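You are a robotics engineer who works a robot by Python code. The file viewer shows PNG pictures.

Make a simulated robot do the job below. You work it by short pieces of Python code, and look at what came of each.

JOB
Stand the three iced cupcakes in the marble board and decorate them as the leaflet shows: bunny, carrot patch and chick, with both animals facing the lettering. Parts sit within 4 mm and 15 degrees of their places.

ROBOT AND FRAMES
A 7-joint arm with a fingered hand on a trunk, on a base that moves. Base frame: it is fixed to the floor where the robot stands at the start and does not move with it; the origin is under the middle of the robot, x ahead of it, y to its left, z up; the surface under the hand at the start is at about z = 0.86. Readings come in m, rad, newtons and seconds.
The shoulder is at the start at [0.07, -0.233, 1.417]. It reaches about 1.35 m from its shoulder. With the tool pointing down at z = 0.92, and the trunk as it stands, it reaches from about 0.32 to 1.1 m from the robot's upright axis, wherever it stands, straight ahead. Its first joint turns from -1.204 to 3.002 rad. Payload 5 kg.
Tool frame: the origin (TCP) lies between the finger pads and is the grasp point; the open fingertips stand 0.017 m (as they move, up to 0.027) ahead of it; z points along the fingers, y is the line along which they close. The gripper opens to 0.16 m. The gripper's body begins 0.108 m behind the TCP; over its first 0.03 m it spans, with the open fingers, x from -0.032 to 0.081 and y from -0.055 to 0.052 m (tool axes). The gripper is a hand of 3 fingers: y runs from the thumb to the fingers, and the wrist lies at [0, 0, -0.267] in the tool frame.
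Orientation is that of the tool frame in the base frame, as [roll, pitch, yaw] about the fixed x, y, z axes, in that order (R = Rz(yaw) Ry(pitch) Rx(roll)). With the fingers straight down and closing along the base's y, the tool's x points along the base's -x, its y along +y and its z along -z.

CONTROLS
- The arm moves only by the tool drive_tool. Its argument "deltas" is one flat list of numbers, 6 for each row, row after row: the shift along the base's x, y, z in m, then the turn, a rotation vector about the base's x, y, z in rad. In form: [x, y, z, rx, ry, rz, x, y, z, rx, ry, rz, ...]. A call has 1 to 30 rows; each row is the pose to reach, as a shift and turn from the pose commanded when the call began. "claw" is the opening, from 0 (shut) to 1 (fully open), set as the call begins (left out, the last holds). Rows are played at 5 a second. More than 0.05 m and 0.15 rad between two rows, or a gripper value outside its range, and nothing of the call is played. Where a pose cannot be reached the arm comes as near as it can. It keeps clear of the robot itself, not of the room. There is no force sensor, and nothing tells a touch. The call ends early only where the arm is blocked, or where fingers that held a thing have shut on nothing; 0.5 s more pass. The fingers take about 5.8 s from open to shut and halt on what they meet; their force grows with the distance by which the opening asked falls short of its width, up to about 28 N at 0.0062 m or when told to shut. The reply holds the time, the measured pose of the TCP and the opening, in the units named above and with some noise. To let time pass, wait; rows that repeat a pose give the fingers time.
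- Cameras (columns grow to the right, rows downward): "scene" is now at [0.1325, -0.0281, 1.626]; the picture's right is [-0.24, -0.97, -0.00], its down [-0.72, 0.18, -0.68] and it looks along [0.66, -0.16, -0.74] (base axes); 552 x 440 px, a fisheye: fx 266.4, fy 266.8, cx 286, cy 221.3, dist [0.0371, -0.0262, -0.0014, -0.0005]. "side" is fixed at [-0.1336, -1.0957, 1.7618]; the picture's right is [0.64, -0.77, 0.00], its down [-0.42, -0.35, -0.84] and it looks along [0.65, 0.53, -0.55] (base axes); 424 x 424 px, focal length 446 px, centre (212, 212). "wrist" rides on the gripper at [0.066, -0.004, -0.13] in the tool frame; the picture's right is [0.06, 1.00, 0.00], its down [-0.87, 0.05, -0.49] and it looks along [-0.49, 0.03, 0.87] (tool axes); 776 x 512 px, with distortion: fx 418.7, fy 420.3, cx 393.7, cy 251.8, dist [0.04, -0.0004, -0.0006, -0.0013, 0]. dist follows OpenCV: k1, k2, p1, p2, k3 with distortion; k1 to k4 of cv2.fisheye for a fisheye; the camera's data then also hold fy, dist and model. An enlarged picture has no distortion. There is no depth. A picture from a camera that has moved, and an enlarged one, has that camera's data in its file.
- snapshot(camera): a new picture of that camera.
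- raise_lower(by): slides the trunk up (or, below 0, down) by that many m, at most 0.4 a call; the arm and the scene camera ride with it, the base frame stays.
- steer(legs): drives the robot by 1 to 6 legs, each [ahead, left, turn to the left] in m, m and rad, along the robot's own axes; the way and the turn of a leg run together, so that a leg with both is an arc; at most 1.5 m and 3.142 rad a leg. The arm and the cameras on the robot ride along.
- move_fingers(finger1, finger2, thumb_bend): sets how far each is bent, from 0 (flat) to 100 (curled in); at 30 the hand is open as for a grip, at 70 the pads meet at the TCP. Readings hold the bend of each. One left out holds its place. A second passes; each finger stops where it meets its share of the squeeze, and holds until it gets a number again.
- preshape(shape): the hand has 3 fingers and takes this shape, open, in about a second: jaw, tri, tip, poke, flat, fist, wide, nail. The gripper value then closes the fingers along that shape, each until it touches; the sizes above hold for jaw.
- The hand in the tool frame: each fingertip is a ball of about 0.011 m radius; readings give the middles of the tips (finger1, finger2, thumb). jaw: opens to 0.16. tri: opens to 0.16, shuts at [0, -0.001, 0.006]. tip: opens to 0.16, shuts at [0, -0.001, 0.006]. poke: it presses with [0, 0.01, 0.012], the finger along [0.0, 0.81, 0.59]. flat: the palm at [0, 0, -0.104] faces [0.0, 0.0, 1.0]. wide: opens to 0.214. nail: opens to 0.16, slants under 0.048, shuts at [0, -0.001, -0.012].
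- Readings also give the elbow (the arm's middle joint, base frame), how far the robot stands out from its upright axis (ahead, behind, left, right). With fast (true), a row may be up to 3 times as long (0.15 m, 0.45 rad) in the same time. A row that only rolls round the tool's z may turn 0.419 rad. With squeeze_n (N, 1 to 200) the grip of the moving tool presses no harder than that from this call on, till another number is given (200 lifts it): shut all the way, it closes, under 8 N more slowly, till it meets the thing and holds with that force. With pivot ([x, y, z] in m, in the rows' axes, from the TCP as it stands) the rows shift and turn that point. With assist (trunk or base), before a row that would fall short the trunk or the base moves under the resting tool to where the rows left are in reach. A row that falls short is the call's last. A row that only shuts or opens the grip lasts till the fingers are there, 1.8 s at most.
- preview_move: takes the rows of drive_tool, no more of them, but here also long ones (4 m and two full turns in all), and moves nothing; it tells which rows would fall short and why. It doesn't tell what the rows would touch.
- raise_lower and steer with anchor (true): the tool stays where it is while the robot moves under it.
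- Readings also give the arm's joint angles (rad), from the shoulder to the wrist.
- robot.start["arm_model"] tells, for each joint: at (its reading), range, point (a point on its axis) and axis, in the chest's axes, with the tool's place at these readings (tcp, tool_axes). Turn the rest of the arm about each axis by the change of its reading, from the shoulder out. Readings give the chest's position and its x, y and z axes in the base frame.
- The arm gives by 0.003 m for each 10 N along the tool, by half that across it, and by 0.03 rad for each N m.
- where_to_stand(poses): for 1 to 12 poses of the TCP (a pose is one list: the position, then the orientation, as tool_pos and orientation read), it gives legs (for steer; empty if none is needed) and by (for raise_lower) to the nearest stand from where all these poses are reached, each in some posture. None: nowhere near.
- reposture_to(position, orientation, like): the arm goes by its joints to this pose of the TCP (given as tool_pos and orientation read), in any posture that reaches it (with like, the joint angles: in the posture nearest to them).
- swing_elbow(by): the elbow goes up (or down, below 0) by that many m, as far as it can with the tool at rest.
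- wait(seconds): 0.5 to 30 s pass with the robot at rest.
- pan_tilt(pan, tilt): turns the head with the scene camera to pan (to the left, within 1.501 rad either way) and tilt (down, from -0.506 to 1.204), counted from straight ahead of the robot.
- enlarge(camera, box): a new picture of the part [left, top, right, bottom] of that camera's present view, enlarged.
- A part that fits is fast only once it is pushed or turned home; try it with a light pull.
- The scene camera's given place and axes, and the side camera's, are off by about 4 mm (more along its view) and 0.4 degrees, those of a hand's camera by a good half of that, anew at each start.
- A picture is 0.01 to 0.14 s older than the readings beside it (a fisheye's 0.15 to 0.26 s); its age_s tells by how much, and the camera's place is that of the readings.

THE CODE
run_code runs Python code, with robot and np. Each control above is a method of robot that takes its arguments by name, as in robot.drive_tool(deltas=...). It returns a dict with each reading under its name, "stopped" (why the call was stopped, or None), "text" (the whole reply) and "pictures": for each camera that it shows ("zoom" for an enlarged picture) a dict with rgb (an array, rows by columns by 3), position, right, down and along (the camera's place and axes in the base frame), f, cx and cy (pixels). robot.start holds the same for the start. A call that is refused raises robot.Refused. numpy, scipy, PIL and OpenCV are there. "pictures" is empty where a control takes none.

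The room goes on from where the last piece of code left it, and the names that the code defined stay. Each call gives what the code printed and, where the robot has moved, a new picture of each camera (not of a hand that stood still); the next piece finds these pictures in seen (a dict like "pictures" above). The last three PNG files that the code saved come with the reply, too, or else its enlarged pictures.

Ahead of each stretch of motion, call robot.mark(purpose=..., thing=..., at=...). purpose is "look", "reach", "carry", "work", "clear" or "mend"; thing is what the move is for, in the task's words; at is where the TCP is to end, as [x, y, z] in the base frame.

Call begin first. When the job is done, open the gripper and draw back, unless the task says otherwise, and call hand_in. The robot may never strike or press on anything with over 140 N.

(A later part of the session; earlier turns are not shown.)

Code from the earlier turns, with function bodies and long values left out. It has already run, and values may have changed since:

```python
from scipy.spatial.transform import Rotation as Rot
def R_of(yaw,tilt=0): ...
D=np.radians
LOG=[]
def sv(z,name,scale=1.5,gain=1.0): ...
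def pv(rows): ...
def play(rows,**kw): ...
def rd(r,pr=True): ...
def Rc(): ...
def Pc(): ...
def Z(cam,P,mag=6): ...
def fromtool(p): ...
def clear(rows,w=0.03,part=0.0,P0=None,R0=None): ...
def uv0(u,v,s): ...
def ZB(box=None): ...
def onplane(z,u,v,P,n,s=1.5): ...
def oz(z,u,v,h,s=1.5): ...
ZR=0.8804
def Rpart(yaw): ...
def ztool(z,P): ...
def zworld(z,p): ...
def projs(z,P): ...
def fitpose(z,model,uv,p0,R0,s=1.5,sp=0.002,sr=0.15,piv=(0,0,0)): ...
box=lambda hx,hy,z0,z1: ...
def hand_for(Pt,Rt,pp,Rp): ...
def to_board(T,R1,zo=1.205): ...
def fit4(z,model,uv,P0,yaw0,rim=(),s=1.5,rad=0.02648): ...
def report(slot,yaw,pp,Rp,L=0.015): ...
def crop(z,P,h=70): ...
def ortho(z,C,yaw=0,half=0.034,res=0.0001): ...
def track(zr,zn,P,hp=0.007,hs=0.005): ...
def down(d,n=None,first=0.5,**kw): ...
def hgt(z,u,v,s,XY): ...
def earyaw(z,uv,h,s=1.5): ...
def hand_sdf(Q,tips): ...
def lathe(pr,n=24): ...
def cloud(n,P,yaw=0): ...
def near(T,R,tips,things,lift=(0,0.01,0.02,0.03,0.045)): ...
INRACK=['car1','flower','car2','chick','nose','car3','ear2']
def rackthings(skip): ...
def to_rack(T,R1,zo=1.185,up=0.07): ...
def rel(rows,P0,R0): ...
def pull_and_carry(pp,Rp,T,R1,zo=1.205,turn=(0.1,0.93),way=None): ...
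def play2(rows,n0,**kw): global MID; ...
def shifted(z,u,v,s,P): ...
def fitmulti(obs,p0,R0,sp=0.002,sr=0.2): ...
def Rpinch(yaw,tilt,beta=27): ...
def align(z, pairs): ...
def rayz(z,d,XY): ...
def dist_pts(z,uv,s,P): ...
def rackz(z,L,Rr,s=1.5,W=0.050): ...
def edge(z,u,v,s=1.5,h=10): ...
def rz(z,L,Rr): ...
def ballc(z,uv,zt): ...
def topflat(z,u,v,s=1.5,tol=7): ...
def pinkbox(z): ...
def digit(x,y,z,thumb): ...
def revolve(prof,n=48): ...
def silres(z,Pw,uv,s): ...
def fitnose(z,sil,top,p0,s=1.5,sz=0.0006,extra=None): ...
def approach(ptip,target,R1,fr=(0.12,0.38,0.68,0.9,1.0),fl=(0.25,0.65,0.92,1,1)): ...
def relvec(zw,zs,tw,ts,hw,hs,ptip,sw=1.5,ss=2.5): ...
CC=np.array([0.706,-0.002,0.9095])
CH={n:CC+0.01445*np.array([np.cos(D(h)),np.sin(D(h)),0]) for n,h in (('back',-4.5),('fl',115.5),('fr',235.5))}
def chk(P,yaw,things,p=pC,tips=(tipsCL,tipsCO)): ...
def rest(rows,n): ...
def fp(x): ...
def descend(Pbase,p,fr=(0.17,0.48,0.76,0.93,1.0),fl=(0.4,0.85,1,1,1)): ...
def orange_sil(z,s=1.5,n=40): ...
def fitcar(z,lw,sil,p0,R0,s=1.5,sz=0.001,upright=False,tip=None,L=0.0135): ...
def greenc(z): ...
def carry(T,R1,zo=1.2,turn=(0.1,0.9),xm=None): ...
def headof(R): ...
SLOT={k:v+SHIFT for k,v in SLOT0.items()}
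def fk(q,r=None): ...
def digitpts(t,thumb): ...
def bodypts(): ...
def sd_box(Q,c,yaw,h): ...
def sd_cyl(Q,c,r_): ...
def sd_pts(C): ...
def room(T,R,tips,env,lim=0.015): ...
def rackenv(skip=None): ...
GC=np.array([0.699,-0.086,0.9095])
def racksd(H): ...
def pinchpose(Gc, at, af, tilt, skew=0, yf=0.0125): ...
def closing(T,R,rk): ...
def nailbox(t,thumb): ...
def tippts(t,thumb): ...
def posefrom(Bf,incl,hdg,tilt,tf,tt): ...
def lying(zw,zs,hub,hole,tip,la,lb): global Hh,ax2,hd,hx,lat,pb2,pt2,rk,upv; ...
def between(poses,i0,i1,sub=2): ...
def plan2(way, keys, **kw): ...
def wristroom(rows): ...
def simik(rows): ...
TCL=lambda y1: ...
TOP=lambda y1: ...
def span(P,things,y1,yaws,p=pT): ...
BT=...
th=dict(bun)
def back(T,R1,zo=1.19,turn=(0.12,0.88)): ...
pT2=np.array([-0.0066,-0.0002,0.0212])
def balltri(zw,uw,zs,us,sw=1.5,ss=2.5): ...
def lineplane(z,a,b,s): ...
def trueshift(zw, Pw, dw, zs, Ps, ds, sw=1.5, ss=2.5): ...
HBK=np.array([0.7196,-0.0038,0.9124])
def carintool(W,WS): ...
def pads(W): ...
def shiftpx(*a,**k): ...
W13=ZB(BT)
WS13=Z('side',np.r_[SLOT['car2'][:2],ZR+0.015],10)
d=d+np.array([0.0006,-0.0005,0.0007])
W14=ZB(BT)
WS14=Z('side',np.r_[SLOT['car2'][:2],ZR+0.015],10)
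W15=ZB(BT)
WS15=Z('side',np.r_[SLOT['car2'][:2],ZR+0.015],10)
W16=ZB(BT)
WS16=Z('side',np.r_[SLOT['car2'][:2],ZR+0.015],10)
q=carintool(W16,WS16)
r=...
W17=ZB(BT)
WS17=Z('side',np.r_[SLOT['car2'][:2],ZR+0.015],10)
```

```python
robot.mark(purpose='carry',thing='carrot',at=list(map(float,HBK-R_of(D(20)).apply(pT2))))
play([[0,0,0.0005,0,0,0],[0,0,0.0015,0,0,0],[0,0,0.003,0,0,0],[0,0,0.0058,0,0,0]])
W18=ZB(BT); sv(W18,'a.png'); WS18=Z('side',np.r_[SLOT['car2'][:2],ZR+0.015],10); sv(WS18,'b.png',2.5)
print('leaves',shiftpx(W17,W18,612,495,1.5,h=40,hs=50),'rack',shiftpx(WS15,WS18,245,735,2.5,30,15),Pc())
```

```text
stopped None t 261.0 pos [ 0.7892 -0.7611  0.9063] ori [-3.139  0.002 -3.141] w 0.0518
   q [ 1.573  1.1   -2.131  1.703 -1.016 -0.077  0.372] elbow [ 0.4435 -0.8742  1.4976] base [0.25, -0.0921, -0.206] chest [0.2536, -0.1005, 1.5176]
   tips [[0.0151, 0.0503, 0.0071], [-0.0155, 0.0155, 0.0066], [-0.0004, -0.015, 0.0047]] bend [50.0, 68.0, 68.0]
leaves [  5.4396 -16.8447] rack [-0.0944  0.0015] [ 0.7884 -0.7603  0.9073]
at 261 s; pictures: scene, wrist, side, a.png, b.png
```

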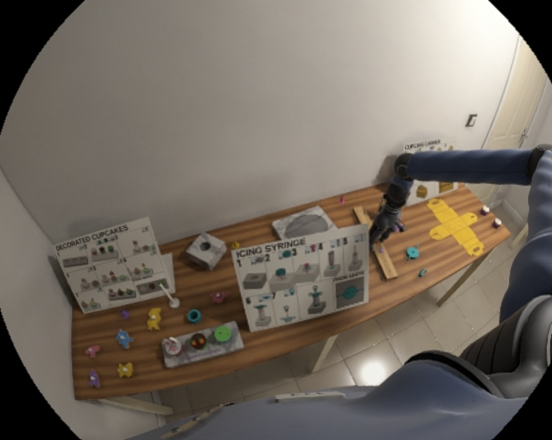

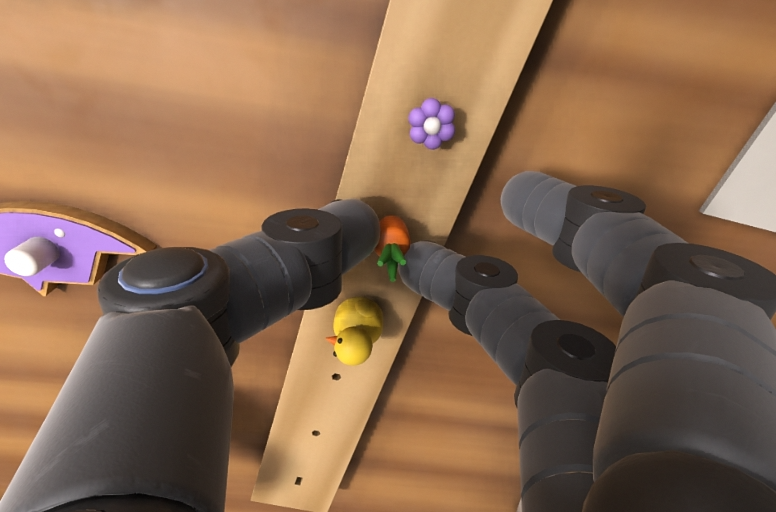

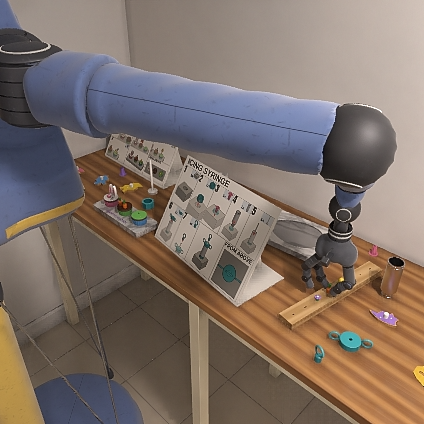

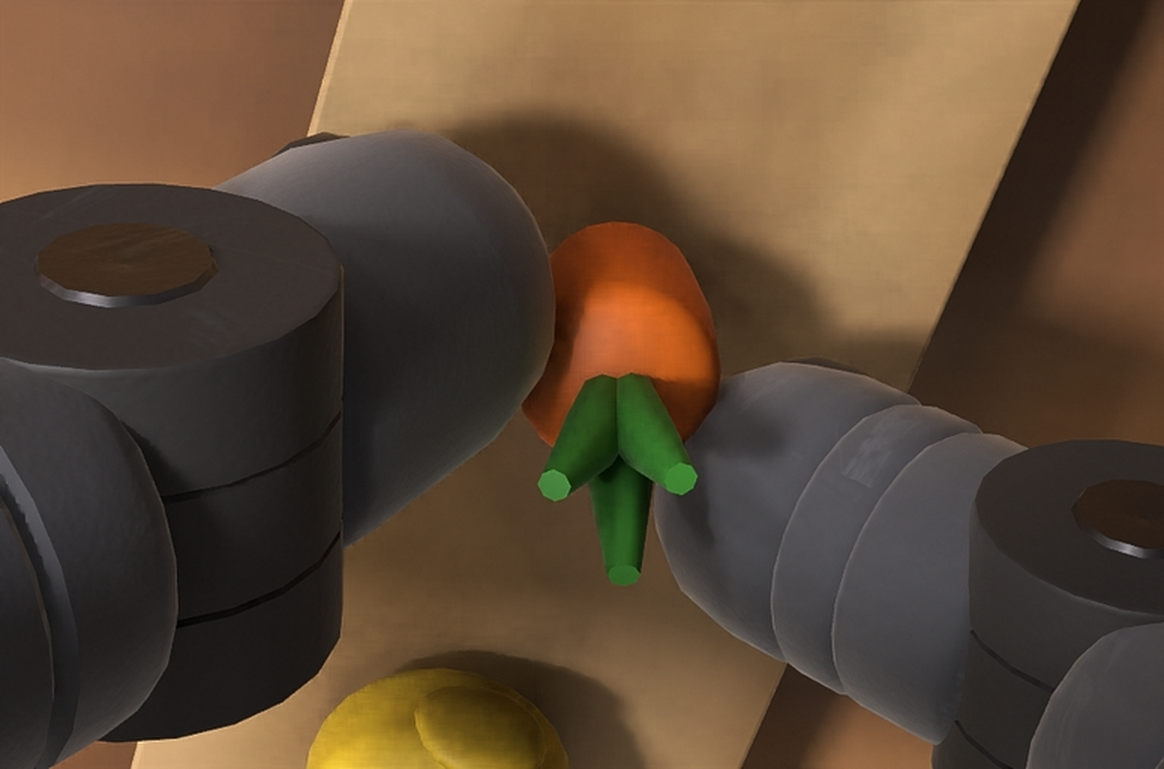

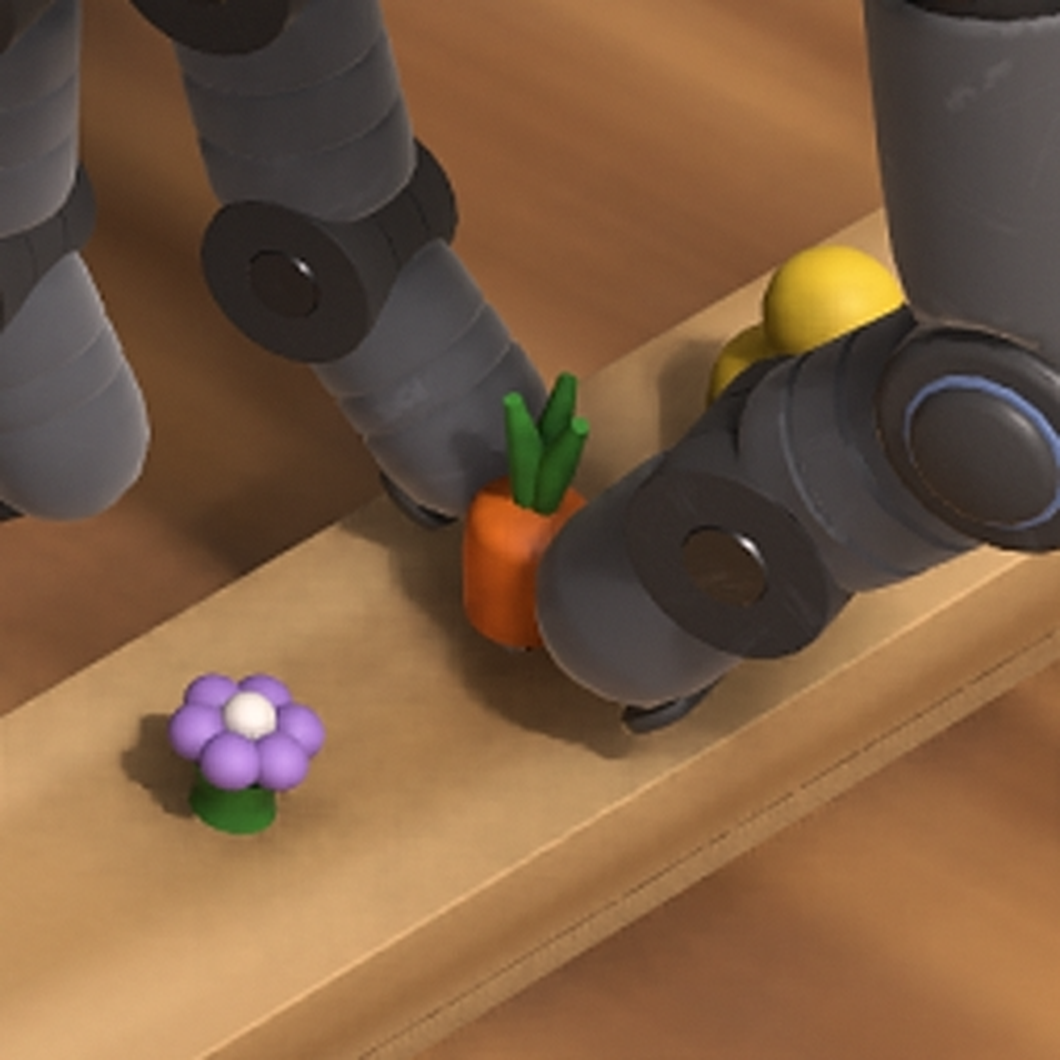

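```python
play([[0,0,0.001,0,0,0],[0,0,0.0035,0,0,0],[0,0,0.0065,0,0,0],[0,0,0.0085,0,0,0]])
W19=ZB(BT); sv(W19,'a.png'); WS19=Z('side',np.r_[SLOT['car2'][:2],ZR+0.015],10); sv(WS19,'b.png',2.5)
print('leaves',shiftpx(W18,W19,617,480,1.5,h=40,hs=50),'rack',shiftpx(WS15,WS19,245,735,2.5,30,15),Pc())
```

```text
stopped None t 262.3 pos [ 0.7879 -0.7623  0.9169] ori [-3.139  0.    -3.141] w 0.0518
   q [ 1.585  1.108 -2.124  1.712 -1.031 -0.075  0.372] elbow [ 0.4415 -0.8707  1.503 ] base [0.25, -0.0921, -0.206] chest [0.2536, -0.1006, 1.5176]
   tips [[0.0151, 0.0503, 0.0071], [-0.0155, 0.0155, 0.0066], [-0.0004, -0.015, 0.0047]] bend [50.0, 68.0, 68.0]
leaves [-4.3265 -0.8576] rack [-0.1015  0.0194] [ 0.7886 -0.7616  0.9174]
at 262 s; pictures: scene, wrist, side, a.png, b.png
```

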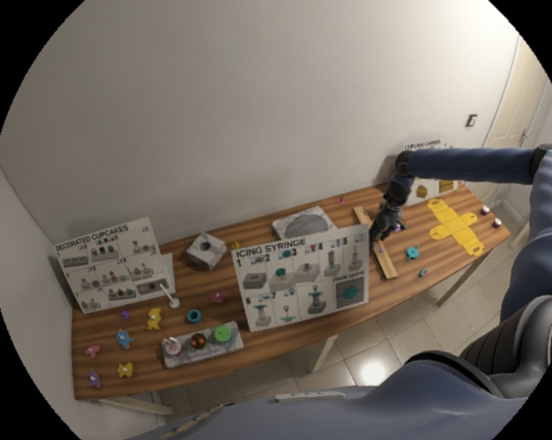

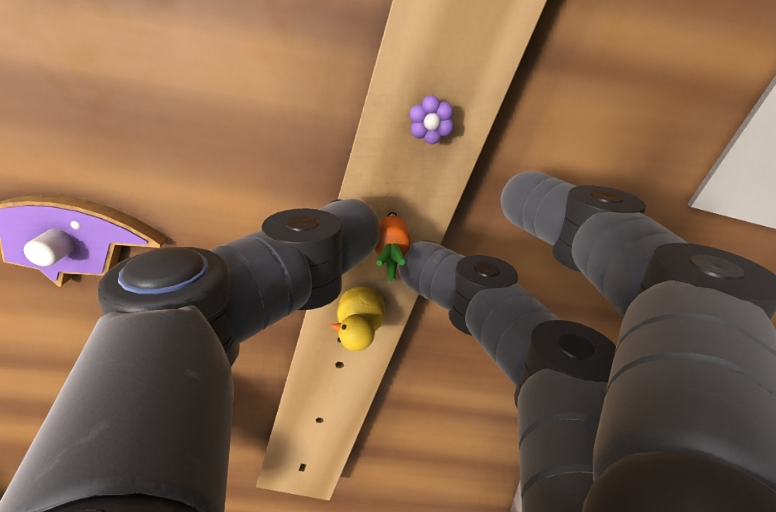

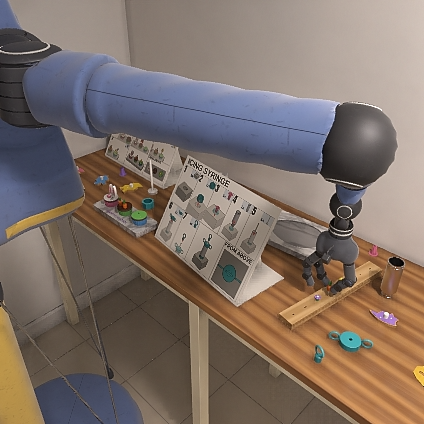

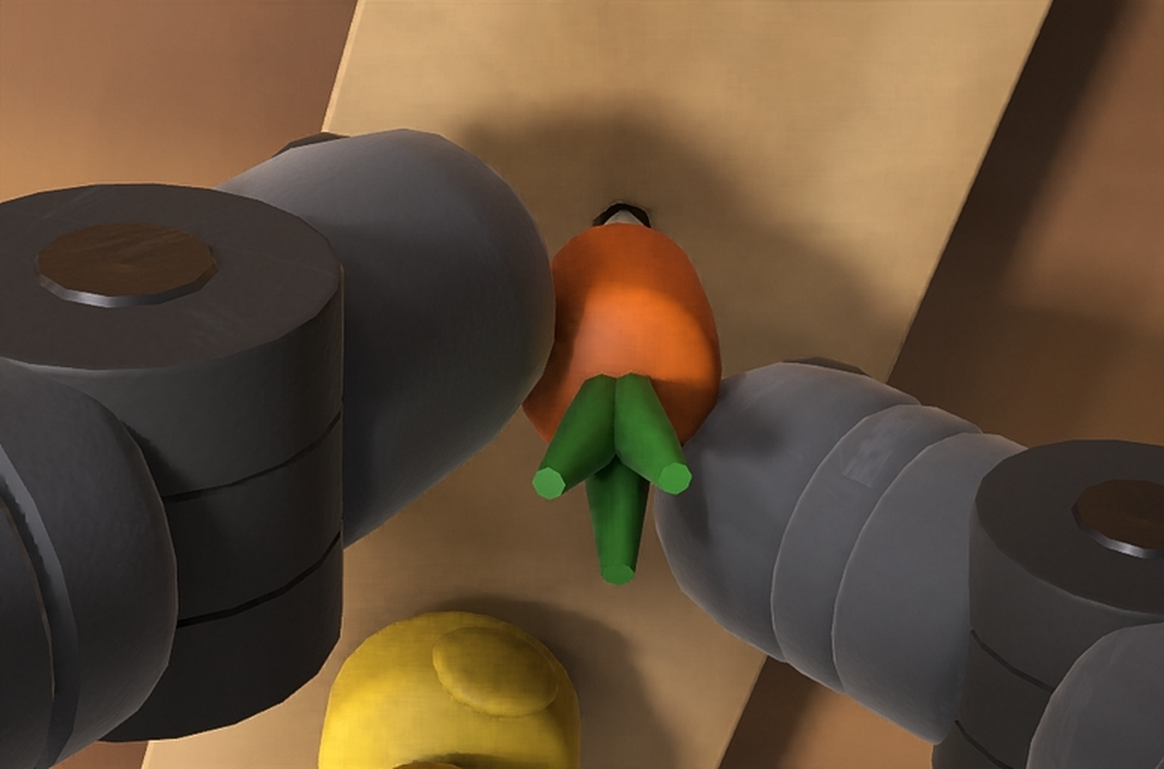

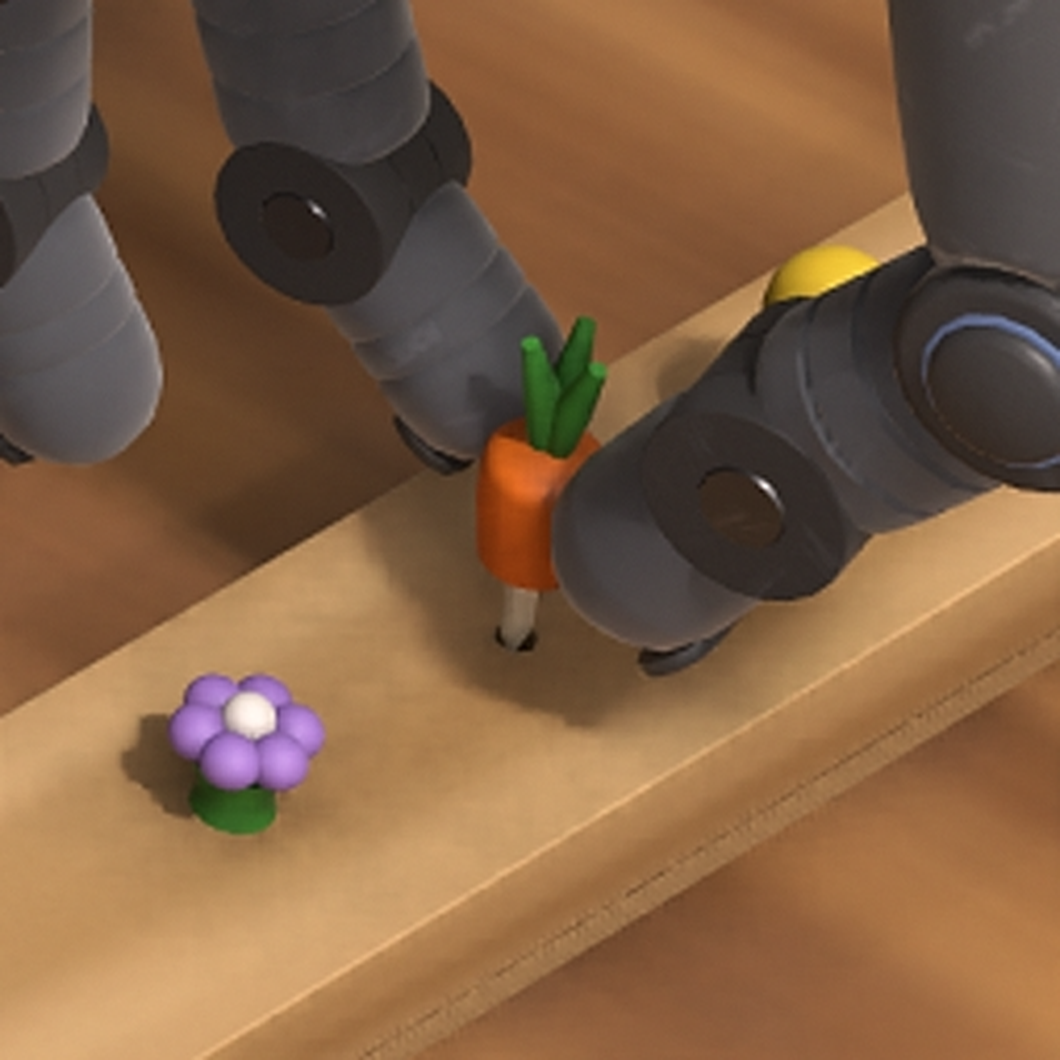

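```python
sil=[(620,223),(655,229),(685,255),(714,322),(721,372),(712,412),(690,440),(545,441),(526,413),(560,252),(590,229)]
lw=[(617,573),(674,478),(549,483)]
p9,R9=fitcar(W19,lw,sil,np.array([-0.0063,0.001,0.0213]),Rc().inv()*Rpart(7),sz=0.0005,tip=(623,211),L=0.015)
print(span(CH['back']+[0,0,0.004],th,0.05,range(12,30,2),p9-[0,0.001,0]))
R1=R_of(D(20)); T=HBK+[0,0,0.031]-R1.apply(p9)
rows=carry(T,R1)[1:]; rows[0,2]=0.005; print(len(rows)); t=pv(rows); c=clear(rows,0.06,0.04)
if 'fall short: row' not in t and c>0.025:
    play(rows); INRACK.remove('car2')
    X1=ZB(BT); sv(X1,'a.png',gain=1.4); XS1=Z('side',CC+[0,0,0.015],14); sv(XS1,'b.png',2.5,1.3); XC1=Z('scene',CC+[0,0,0.02],16); sv(XC1,'c.png',2,1.3)
```

```text
base [-6.4  0.8 22.1] mid [-6.   0.6  7.1] up [ 0.026 -0.013 -1.   ] tilt 1.7 leaf heading 6.5 rms 1.1
{12: 3.4, 14: 4.0, 16: 4.5, 18: 5.1, 20: 5.2, 22: 4.4, 24: 3.6, 26: 2.8, 28: 2.0}
28
28 rows: every row is in reach
clearance {'syr': 0.029, 'cupl': 0.229, 'plunger': 0.159, 'barrel': 0.104}
stopped None t 268.4 pos [ 0.7123 -0.0064  0.9636] ori [ 3.141 -0.006 -2.794] w 0.0518
   q [ 1.588 -0.096 -2.046  2.021 -1.131 -0.183  1.513] elbow [ 0.8304 -0.3675  1.5129] base [0.25, -0.0921, -0.206] chest [0.2557, -0.0952, 1.5184]
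   tips [[0.0151, 0.0503, 0.0071], [-0.0155, 0.0155, 0.0066], [-0.0004, -0.015, 0.0047]] bend [50.0, 68.0, 68.0]
at 268 s; pictures: scene, wrist, side, a.png, b.png, c.png
```

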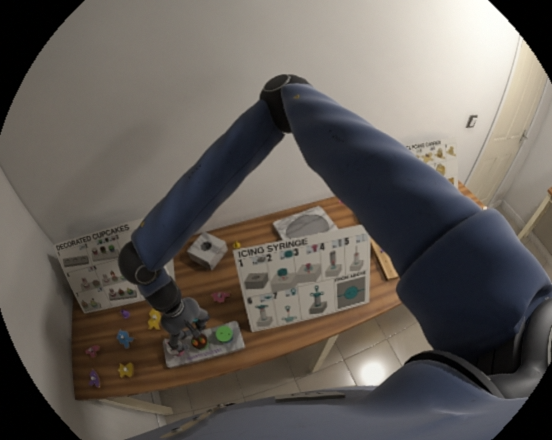

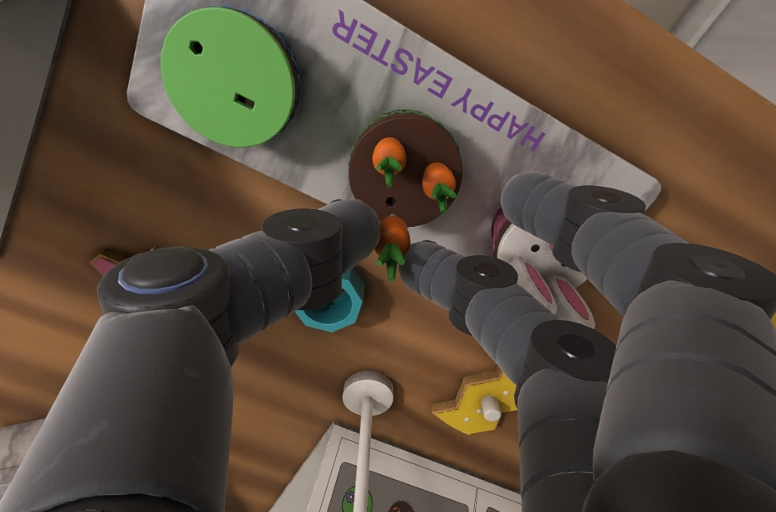

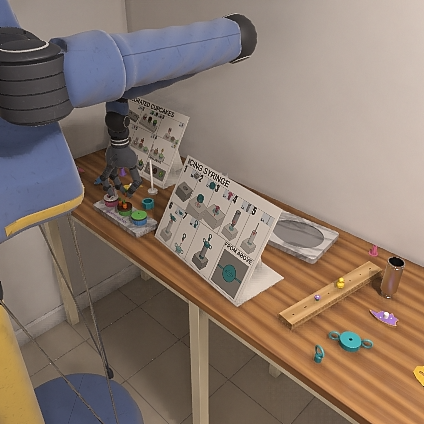

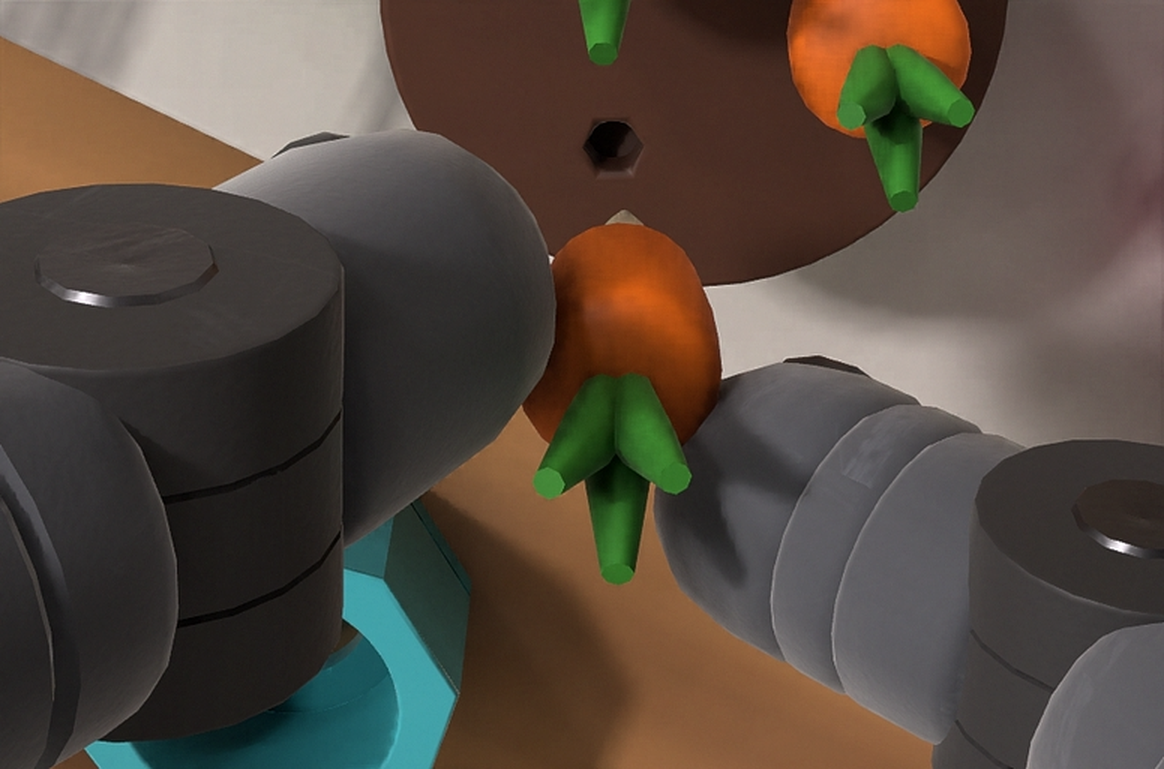

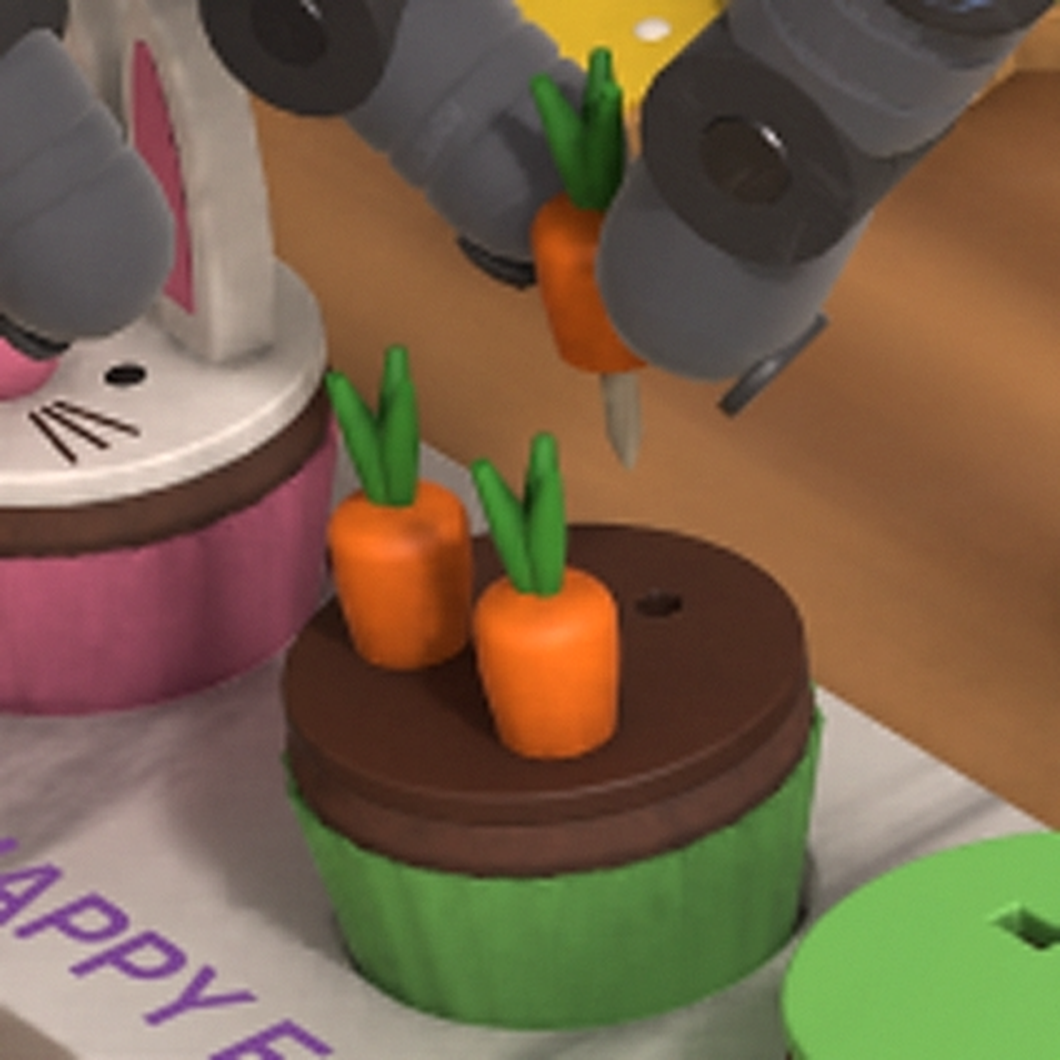

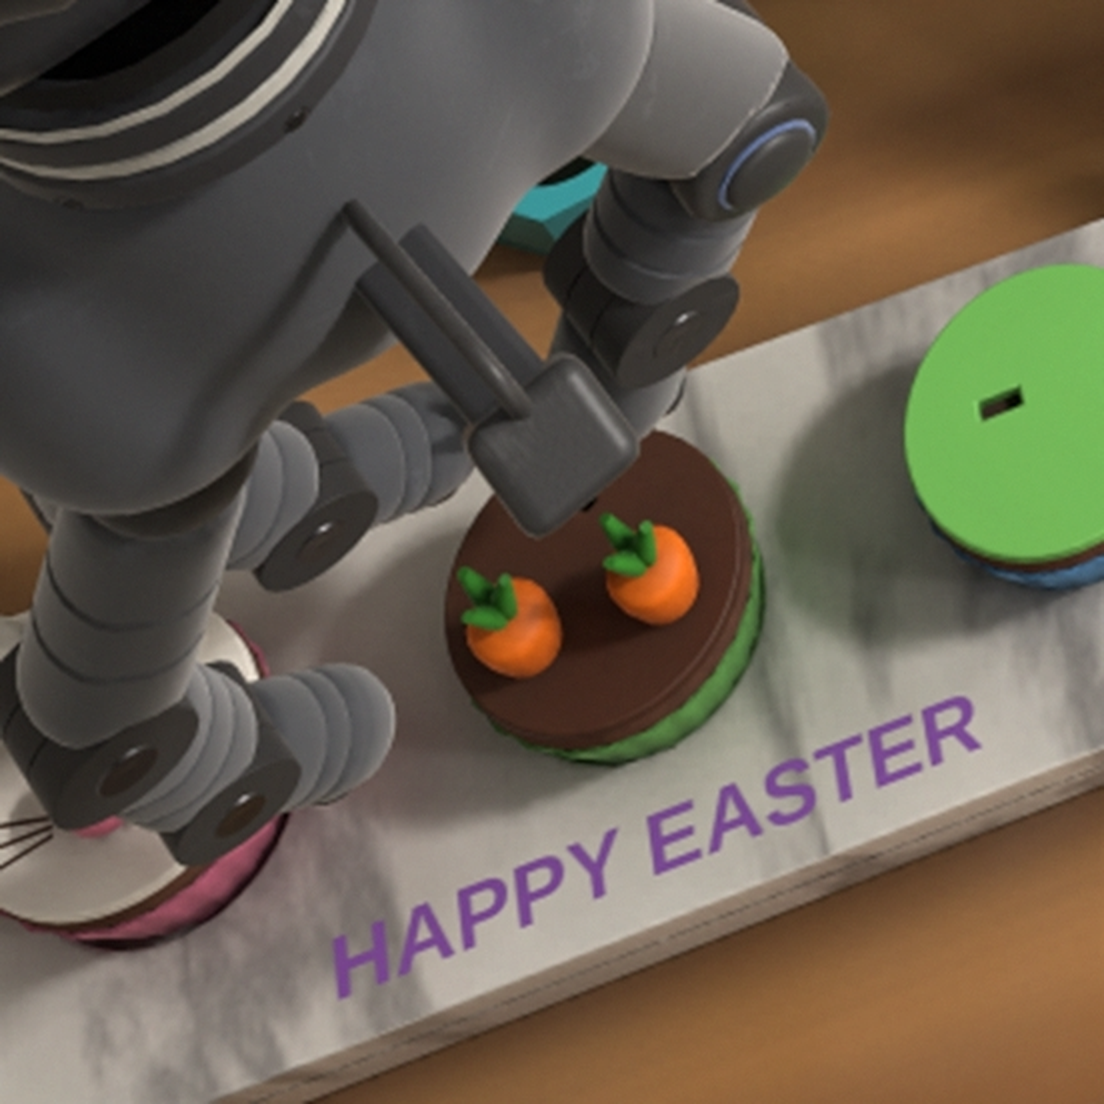

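```python
ptip=p9+R9.apply([0,0,-0.015])
d=relvec(X1,XS1,(623,211),(630,467),(613,149),(659,605),ptip)
print('plane',oz(X1,613,149,0.911)-fromtool(ptip),Pc(),(Rc()*R9).apply([0,0,1]))
Tf=Pc()+d+[0,0,-0.012]
tips=[tuple(t) for t in LOG[-1]['fingertips']]
print(near(Tf,Rc(),tips,th),near(Tf,Rc(),TOP(0.05),th))
GR1=Z('wrist',GC,3.4); sv(GR1,'a.png')
XE=Z('side',np.array([0.72,0.05,0.96]),8); sv(XE,'b.png',2.5,1.3)
```

```text
align [[-0.1937  0.9568  1.0585]]
hole-tip mm [  1.9211   0.0447 -17.4218] miss 0.10949053711019953 0.08312507853594465 hole [ 0.7197 -0.0027  0.9107]
plane [ 0.0016 -0.0003 -0.017 ] [ 0.7121 -0.0058  0.965 ] [-0.0159 -0.0208  0.9997]
{'earR': 18.1, 'earL': 37.2, 'nose': 29.8, 'fr': 5.8, 'fl': 6.3} {'earR': 16.1, 'earL': 36.3, 'nose': 30.2, 'fr': 9.9, 'fl': 5.6}
at 268 s; pictures: a.png, b.png
```

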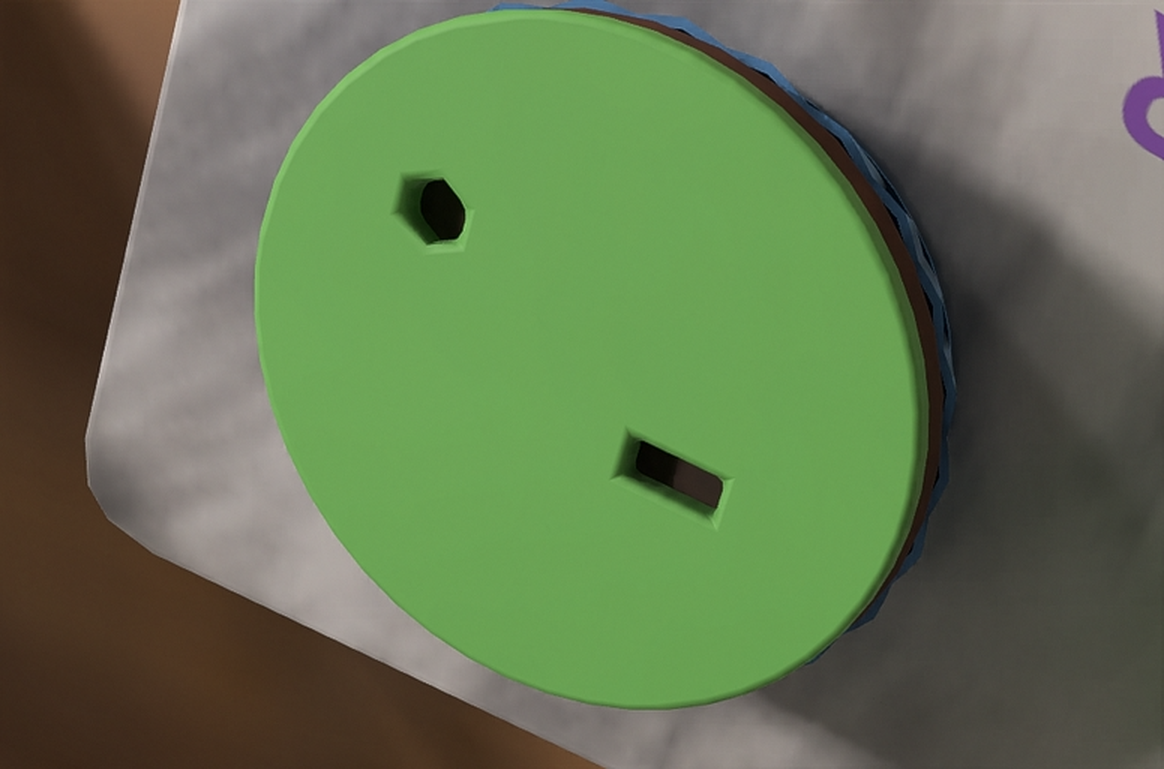

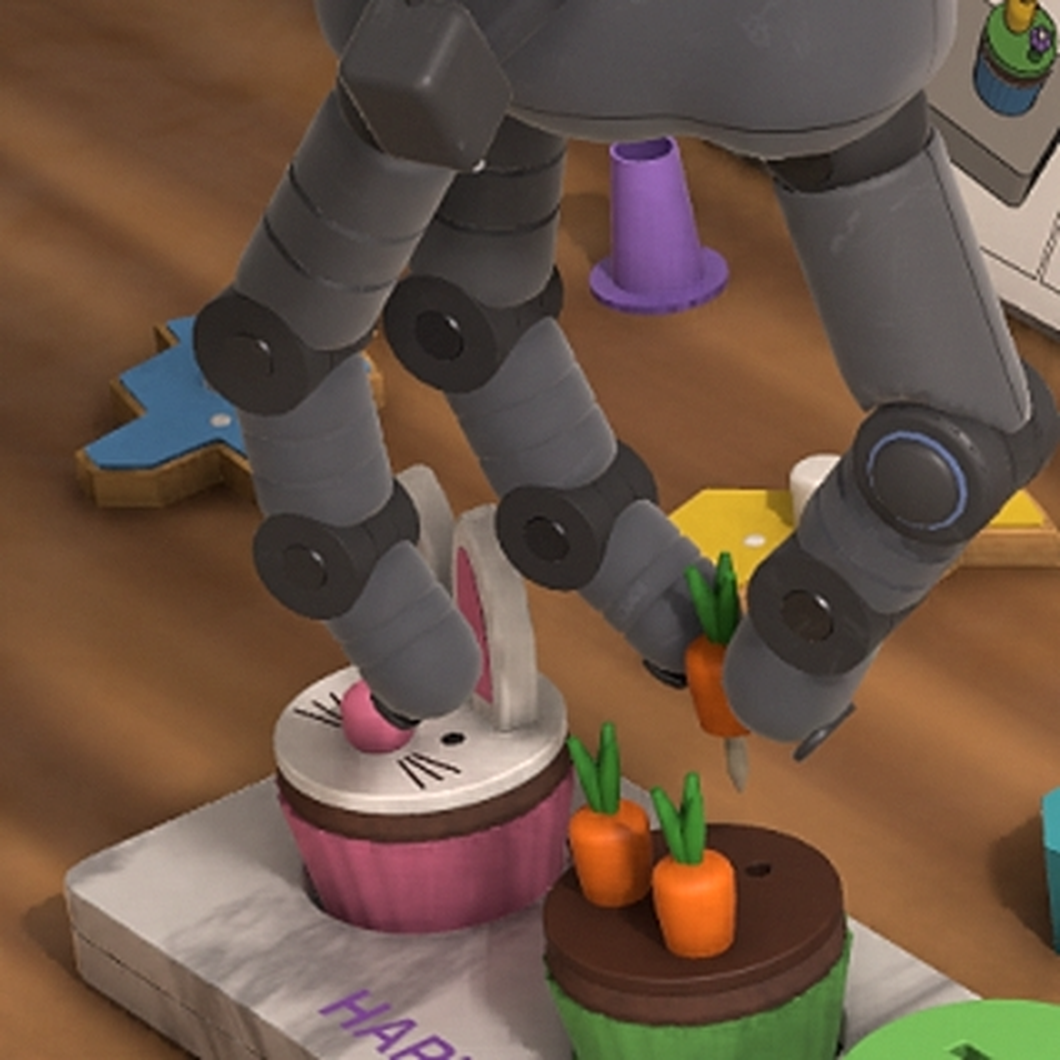

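```python
up=(Rc()*R9).apply([0,0,1]); Rn=Rot.from_rotvec(0.8*np.cross(up,[0,0,1]))*Rc()
play(approach(ptip,fromtool(ptip)+[0.0018,0.0,-0.014],Rn,fr=(0.2,0.6,0.9,1),fl=(0.5,0.92,1,1)))
X2=ZB(BT); sv(X2,'a.png',gain=1.4); XS2=Z('side',CC+[0,0,0.015],14); sv(XS2,'b.png',2.5,1.3); print(Pc())
```

```text
stopped None t 269.5 pos [ 0.7157 -0.0058  0.9514] ori [-3.134 -0.02  -2.795] w 0.0518
   q [ 1.571 -0.105 -2.061  1.988 -1.131 -0.178  1.492] elbow [ 0.8312 -0.3619  1.5015] base [0.25, -0.0921, -0.206] chest [0.2559, -0.0954, 1.5184]
   tips [[0.0151, 0.0503, 0.0071], [-0.0155, 0.0155, 0.0066], [-0.0004, -0.015, 0.0047]] bend [50.0, 68.0, 68.0]
[ 0.7163 -0.005   0.9494]
at 270 s; pictures: scene, wrist, side, a.png, b.png
```

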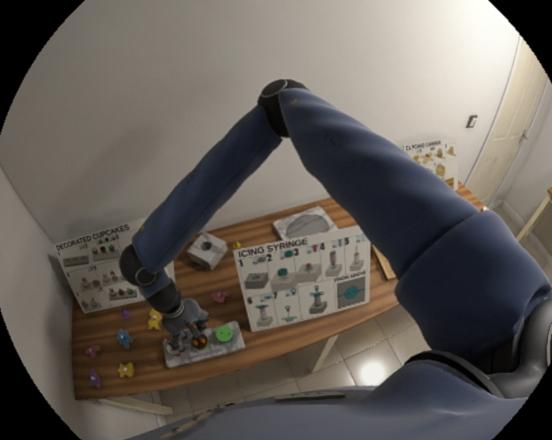

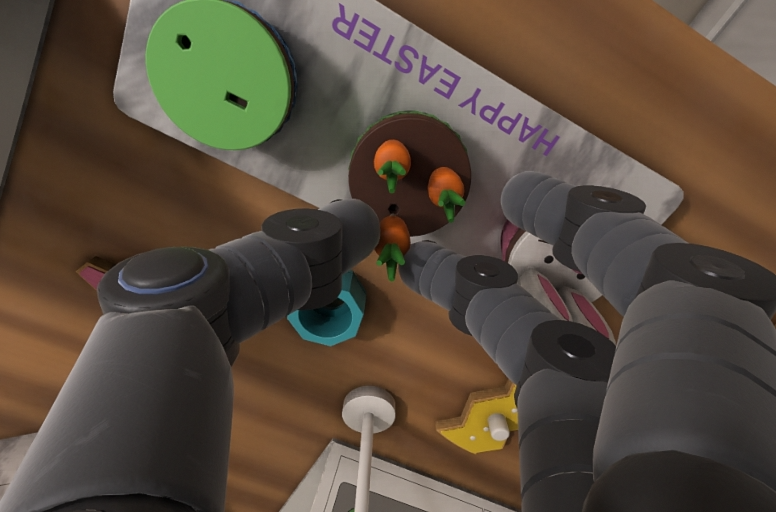

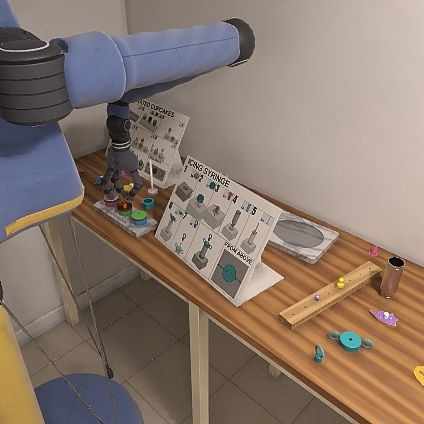

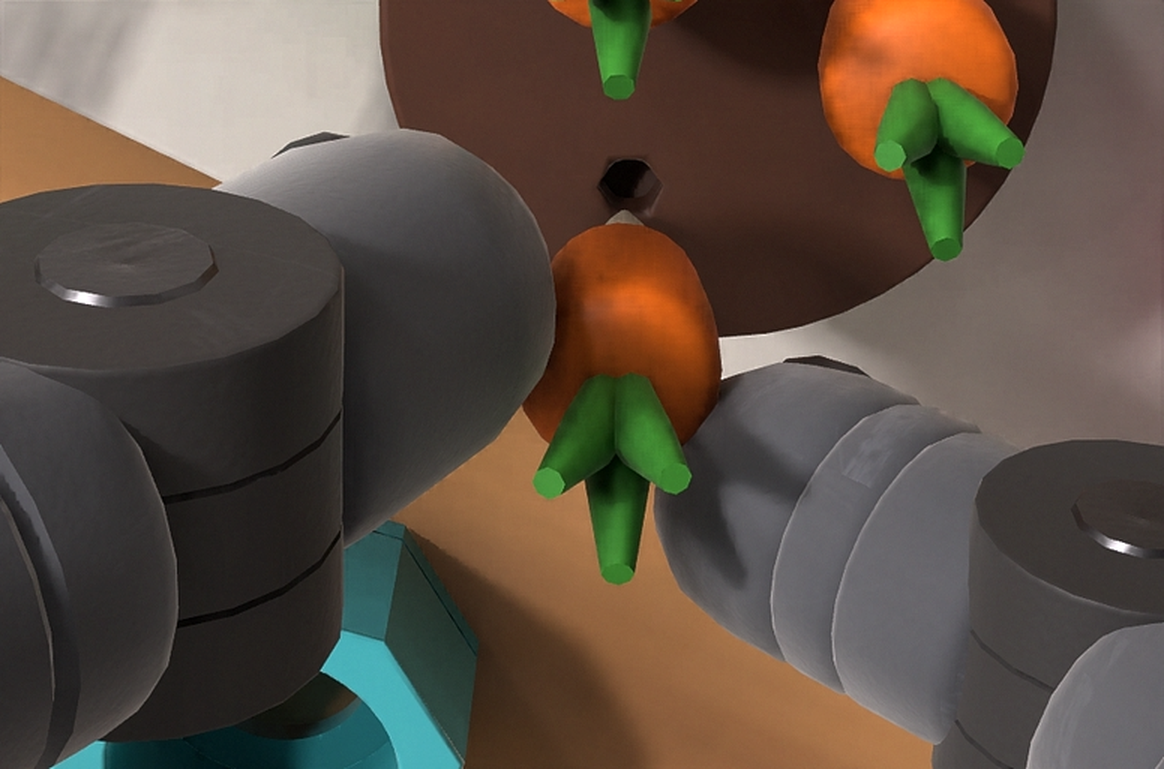

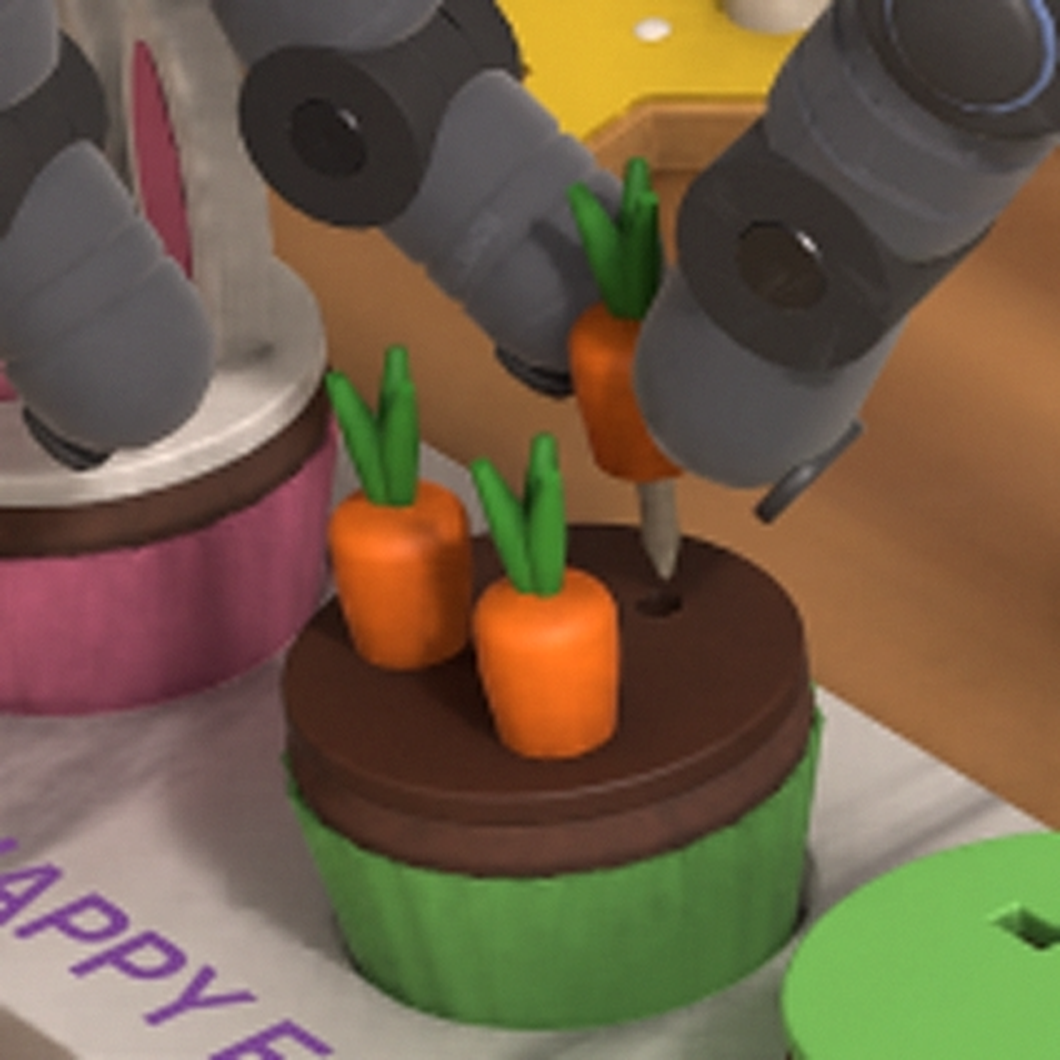

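```python
d=relvec(X2,XS2,(623,211),(666,579),(630,186),(659,605),ptip)
assert np.linalg.norm(d[:2])<0.0016
play([np.r_[d[:2]*0.7,-0.001,0,0,0],np.r_[d[:2]*0.8,-0.004,0,0,0],np.r_[d[:2]*0.8,d[2]-0.0045,0,0,0]])
X3=ZB(BT); b=shiftpx(X2,X3,612,480,1.5,h=40,hs=40); print(b,Pc())
if np.linalg.norm(b)<12:
    play([[0,0,-0.003,0,0,0],[0,0,-0.0065,0,0,0],[0,0,-0.008,0,0,0]])
    X3=ZB(BT); print(shiftpx(X2,X3,612,480,1.5,h=40,hs=40),Pc())
sv(X3,'a.png',gain=1.4); XS3=Z('side',CC+[0,0,0.015],14); sv(XS3,'b.png',2.5,gain=1.3)
```

```text
align [[0.038  0.4982 0.6813]]
hole-tip mm [-1.2033  0.0745 -2.594 ] miss 0.10866089286848642 0.10134160568951157 hole [ 0.7203 -0.0025  0.9098]
stopped None t 270.4 pos [ 0.7152 -0.006   0.9429] ori [-3.134 -0.02  -2.795] w 0.0518
   q [ 1.56  -0.106 -2.068  1.983 -1.127 -0.187  1.489] elbow [ 0.8306 -0.3604  1.4973] base [0.25, -0.0921, -0.206] chest [0.256, -0.0954, 1.5184]
   tips [[0.0151, 0.0503, 0.0071], [-0.0155, 0.0155, 0.0066], [-0.0004, -0.015, 0.0047]] bend [50.0, 68.0, 68.0]
[0.0131 0.0511] [ 0.7139 -0.0065  0.944 ]
stopped None t 272.1 pos [ 0.7143 -0.0065  0.9352] ori [-3.134 -0.017 -2.794] w 0.0518
   q [ 1.548 -0.106 -2.077  1.974 -1.122 -0.197  1.48 ] elbow [ 0.8317 -0.3594  1.4864] base [0.25, -0.0921, -0.206] chest [0.2558, -0.0953, 1.5184]
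   tips [[0.0151, 0.0503, 0.0071], [-0.0155, 0.0155, 0.0066], [-0.0004, -0.015, 0.0047]] bend [50.0, 68.0, 68.0]
[-0.1488  0.4488] [ 0.7142 -0.0061  0.9336]
at 272 s; pictures: scene, wrist, side, a.png, b.png
```

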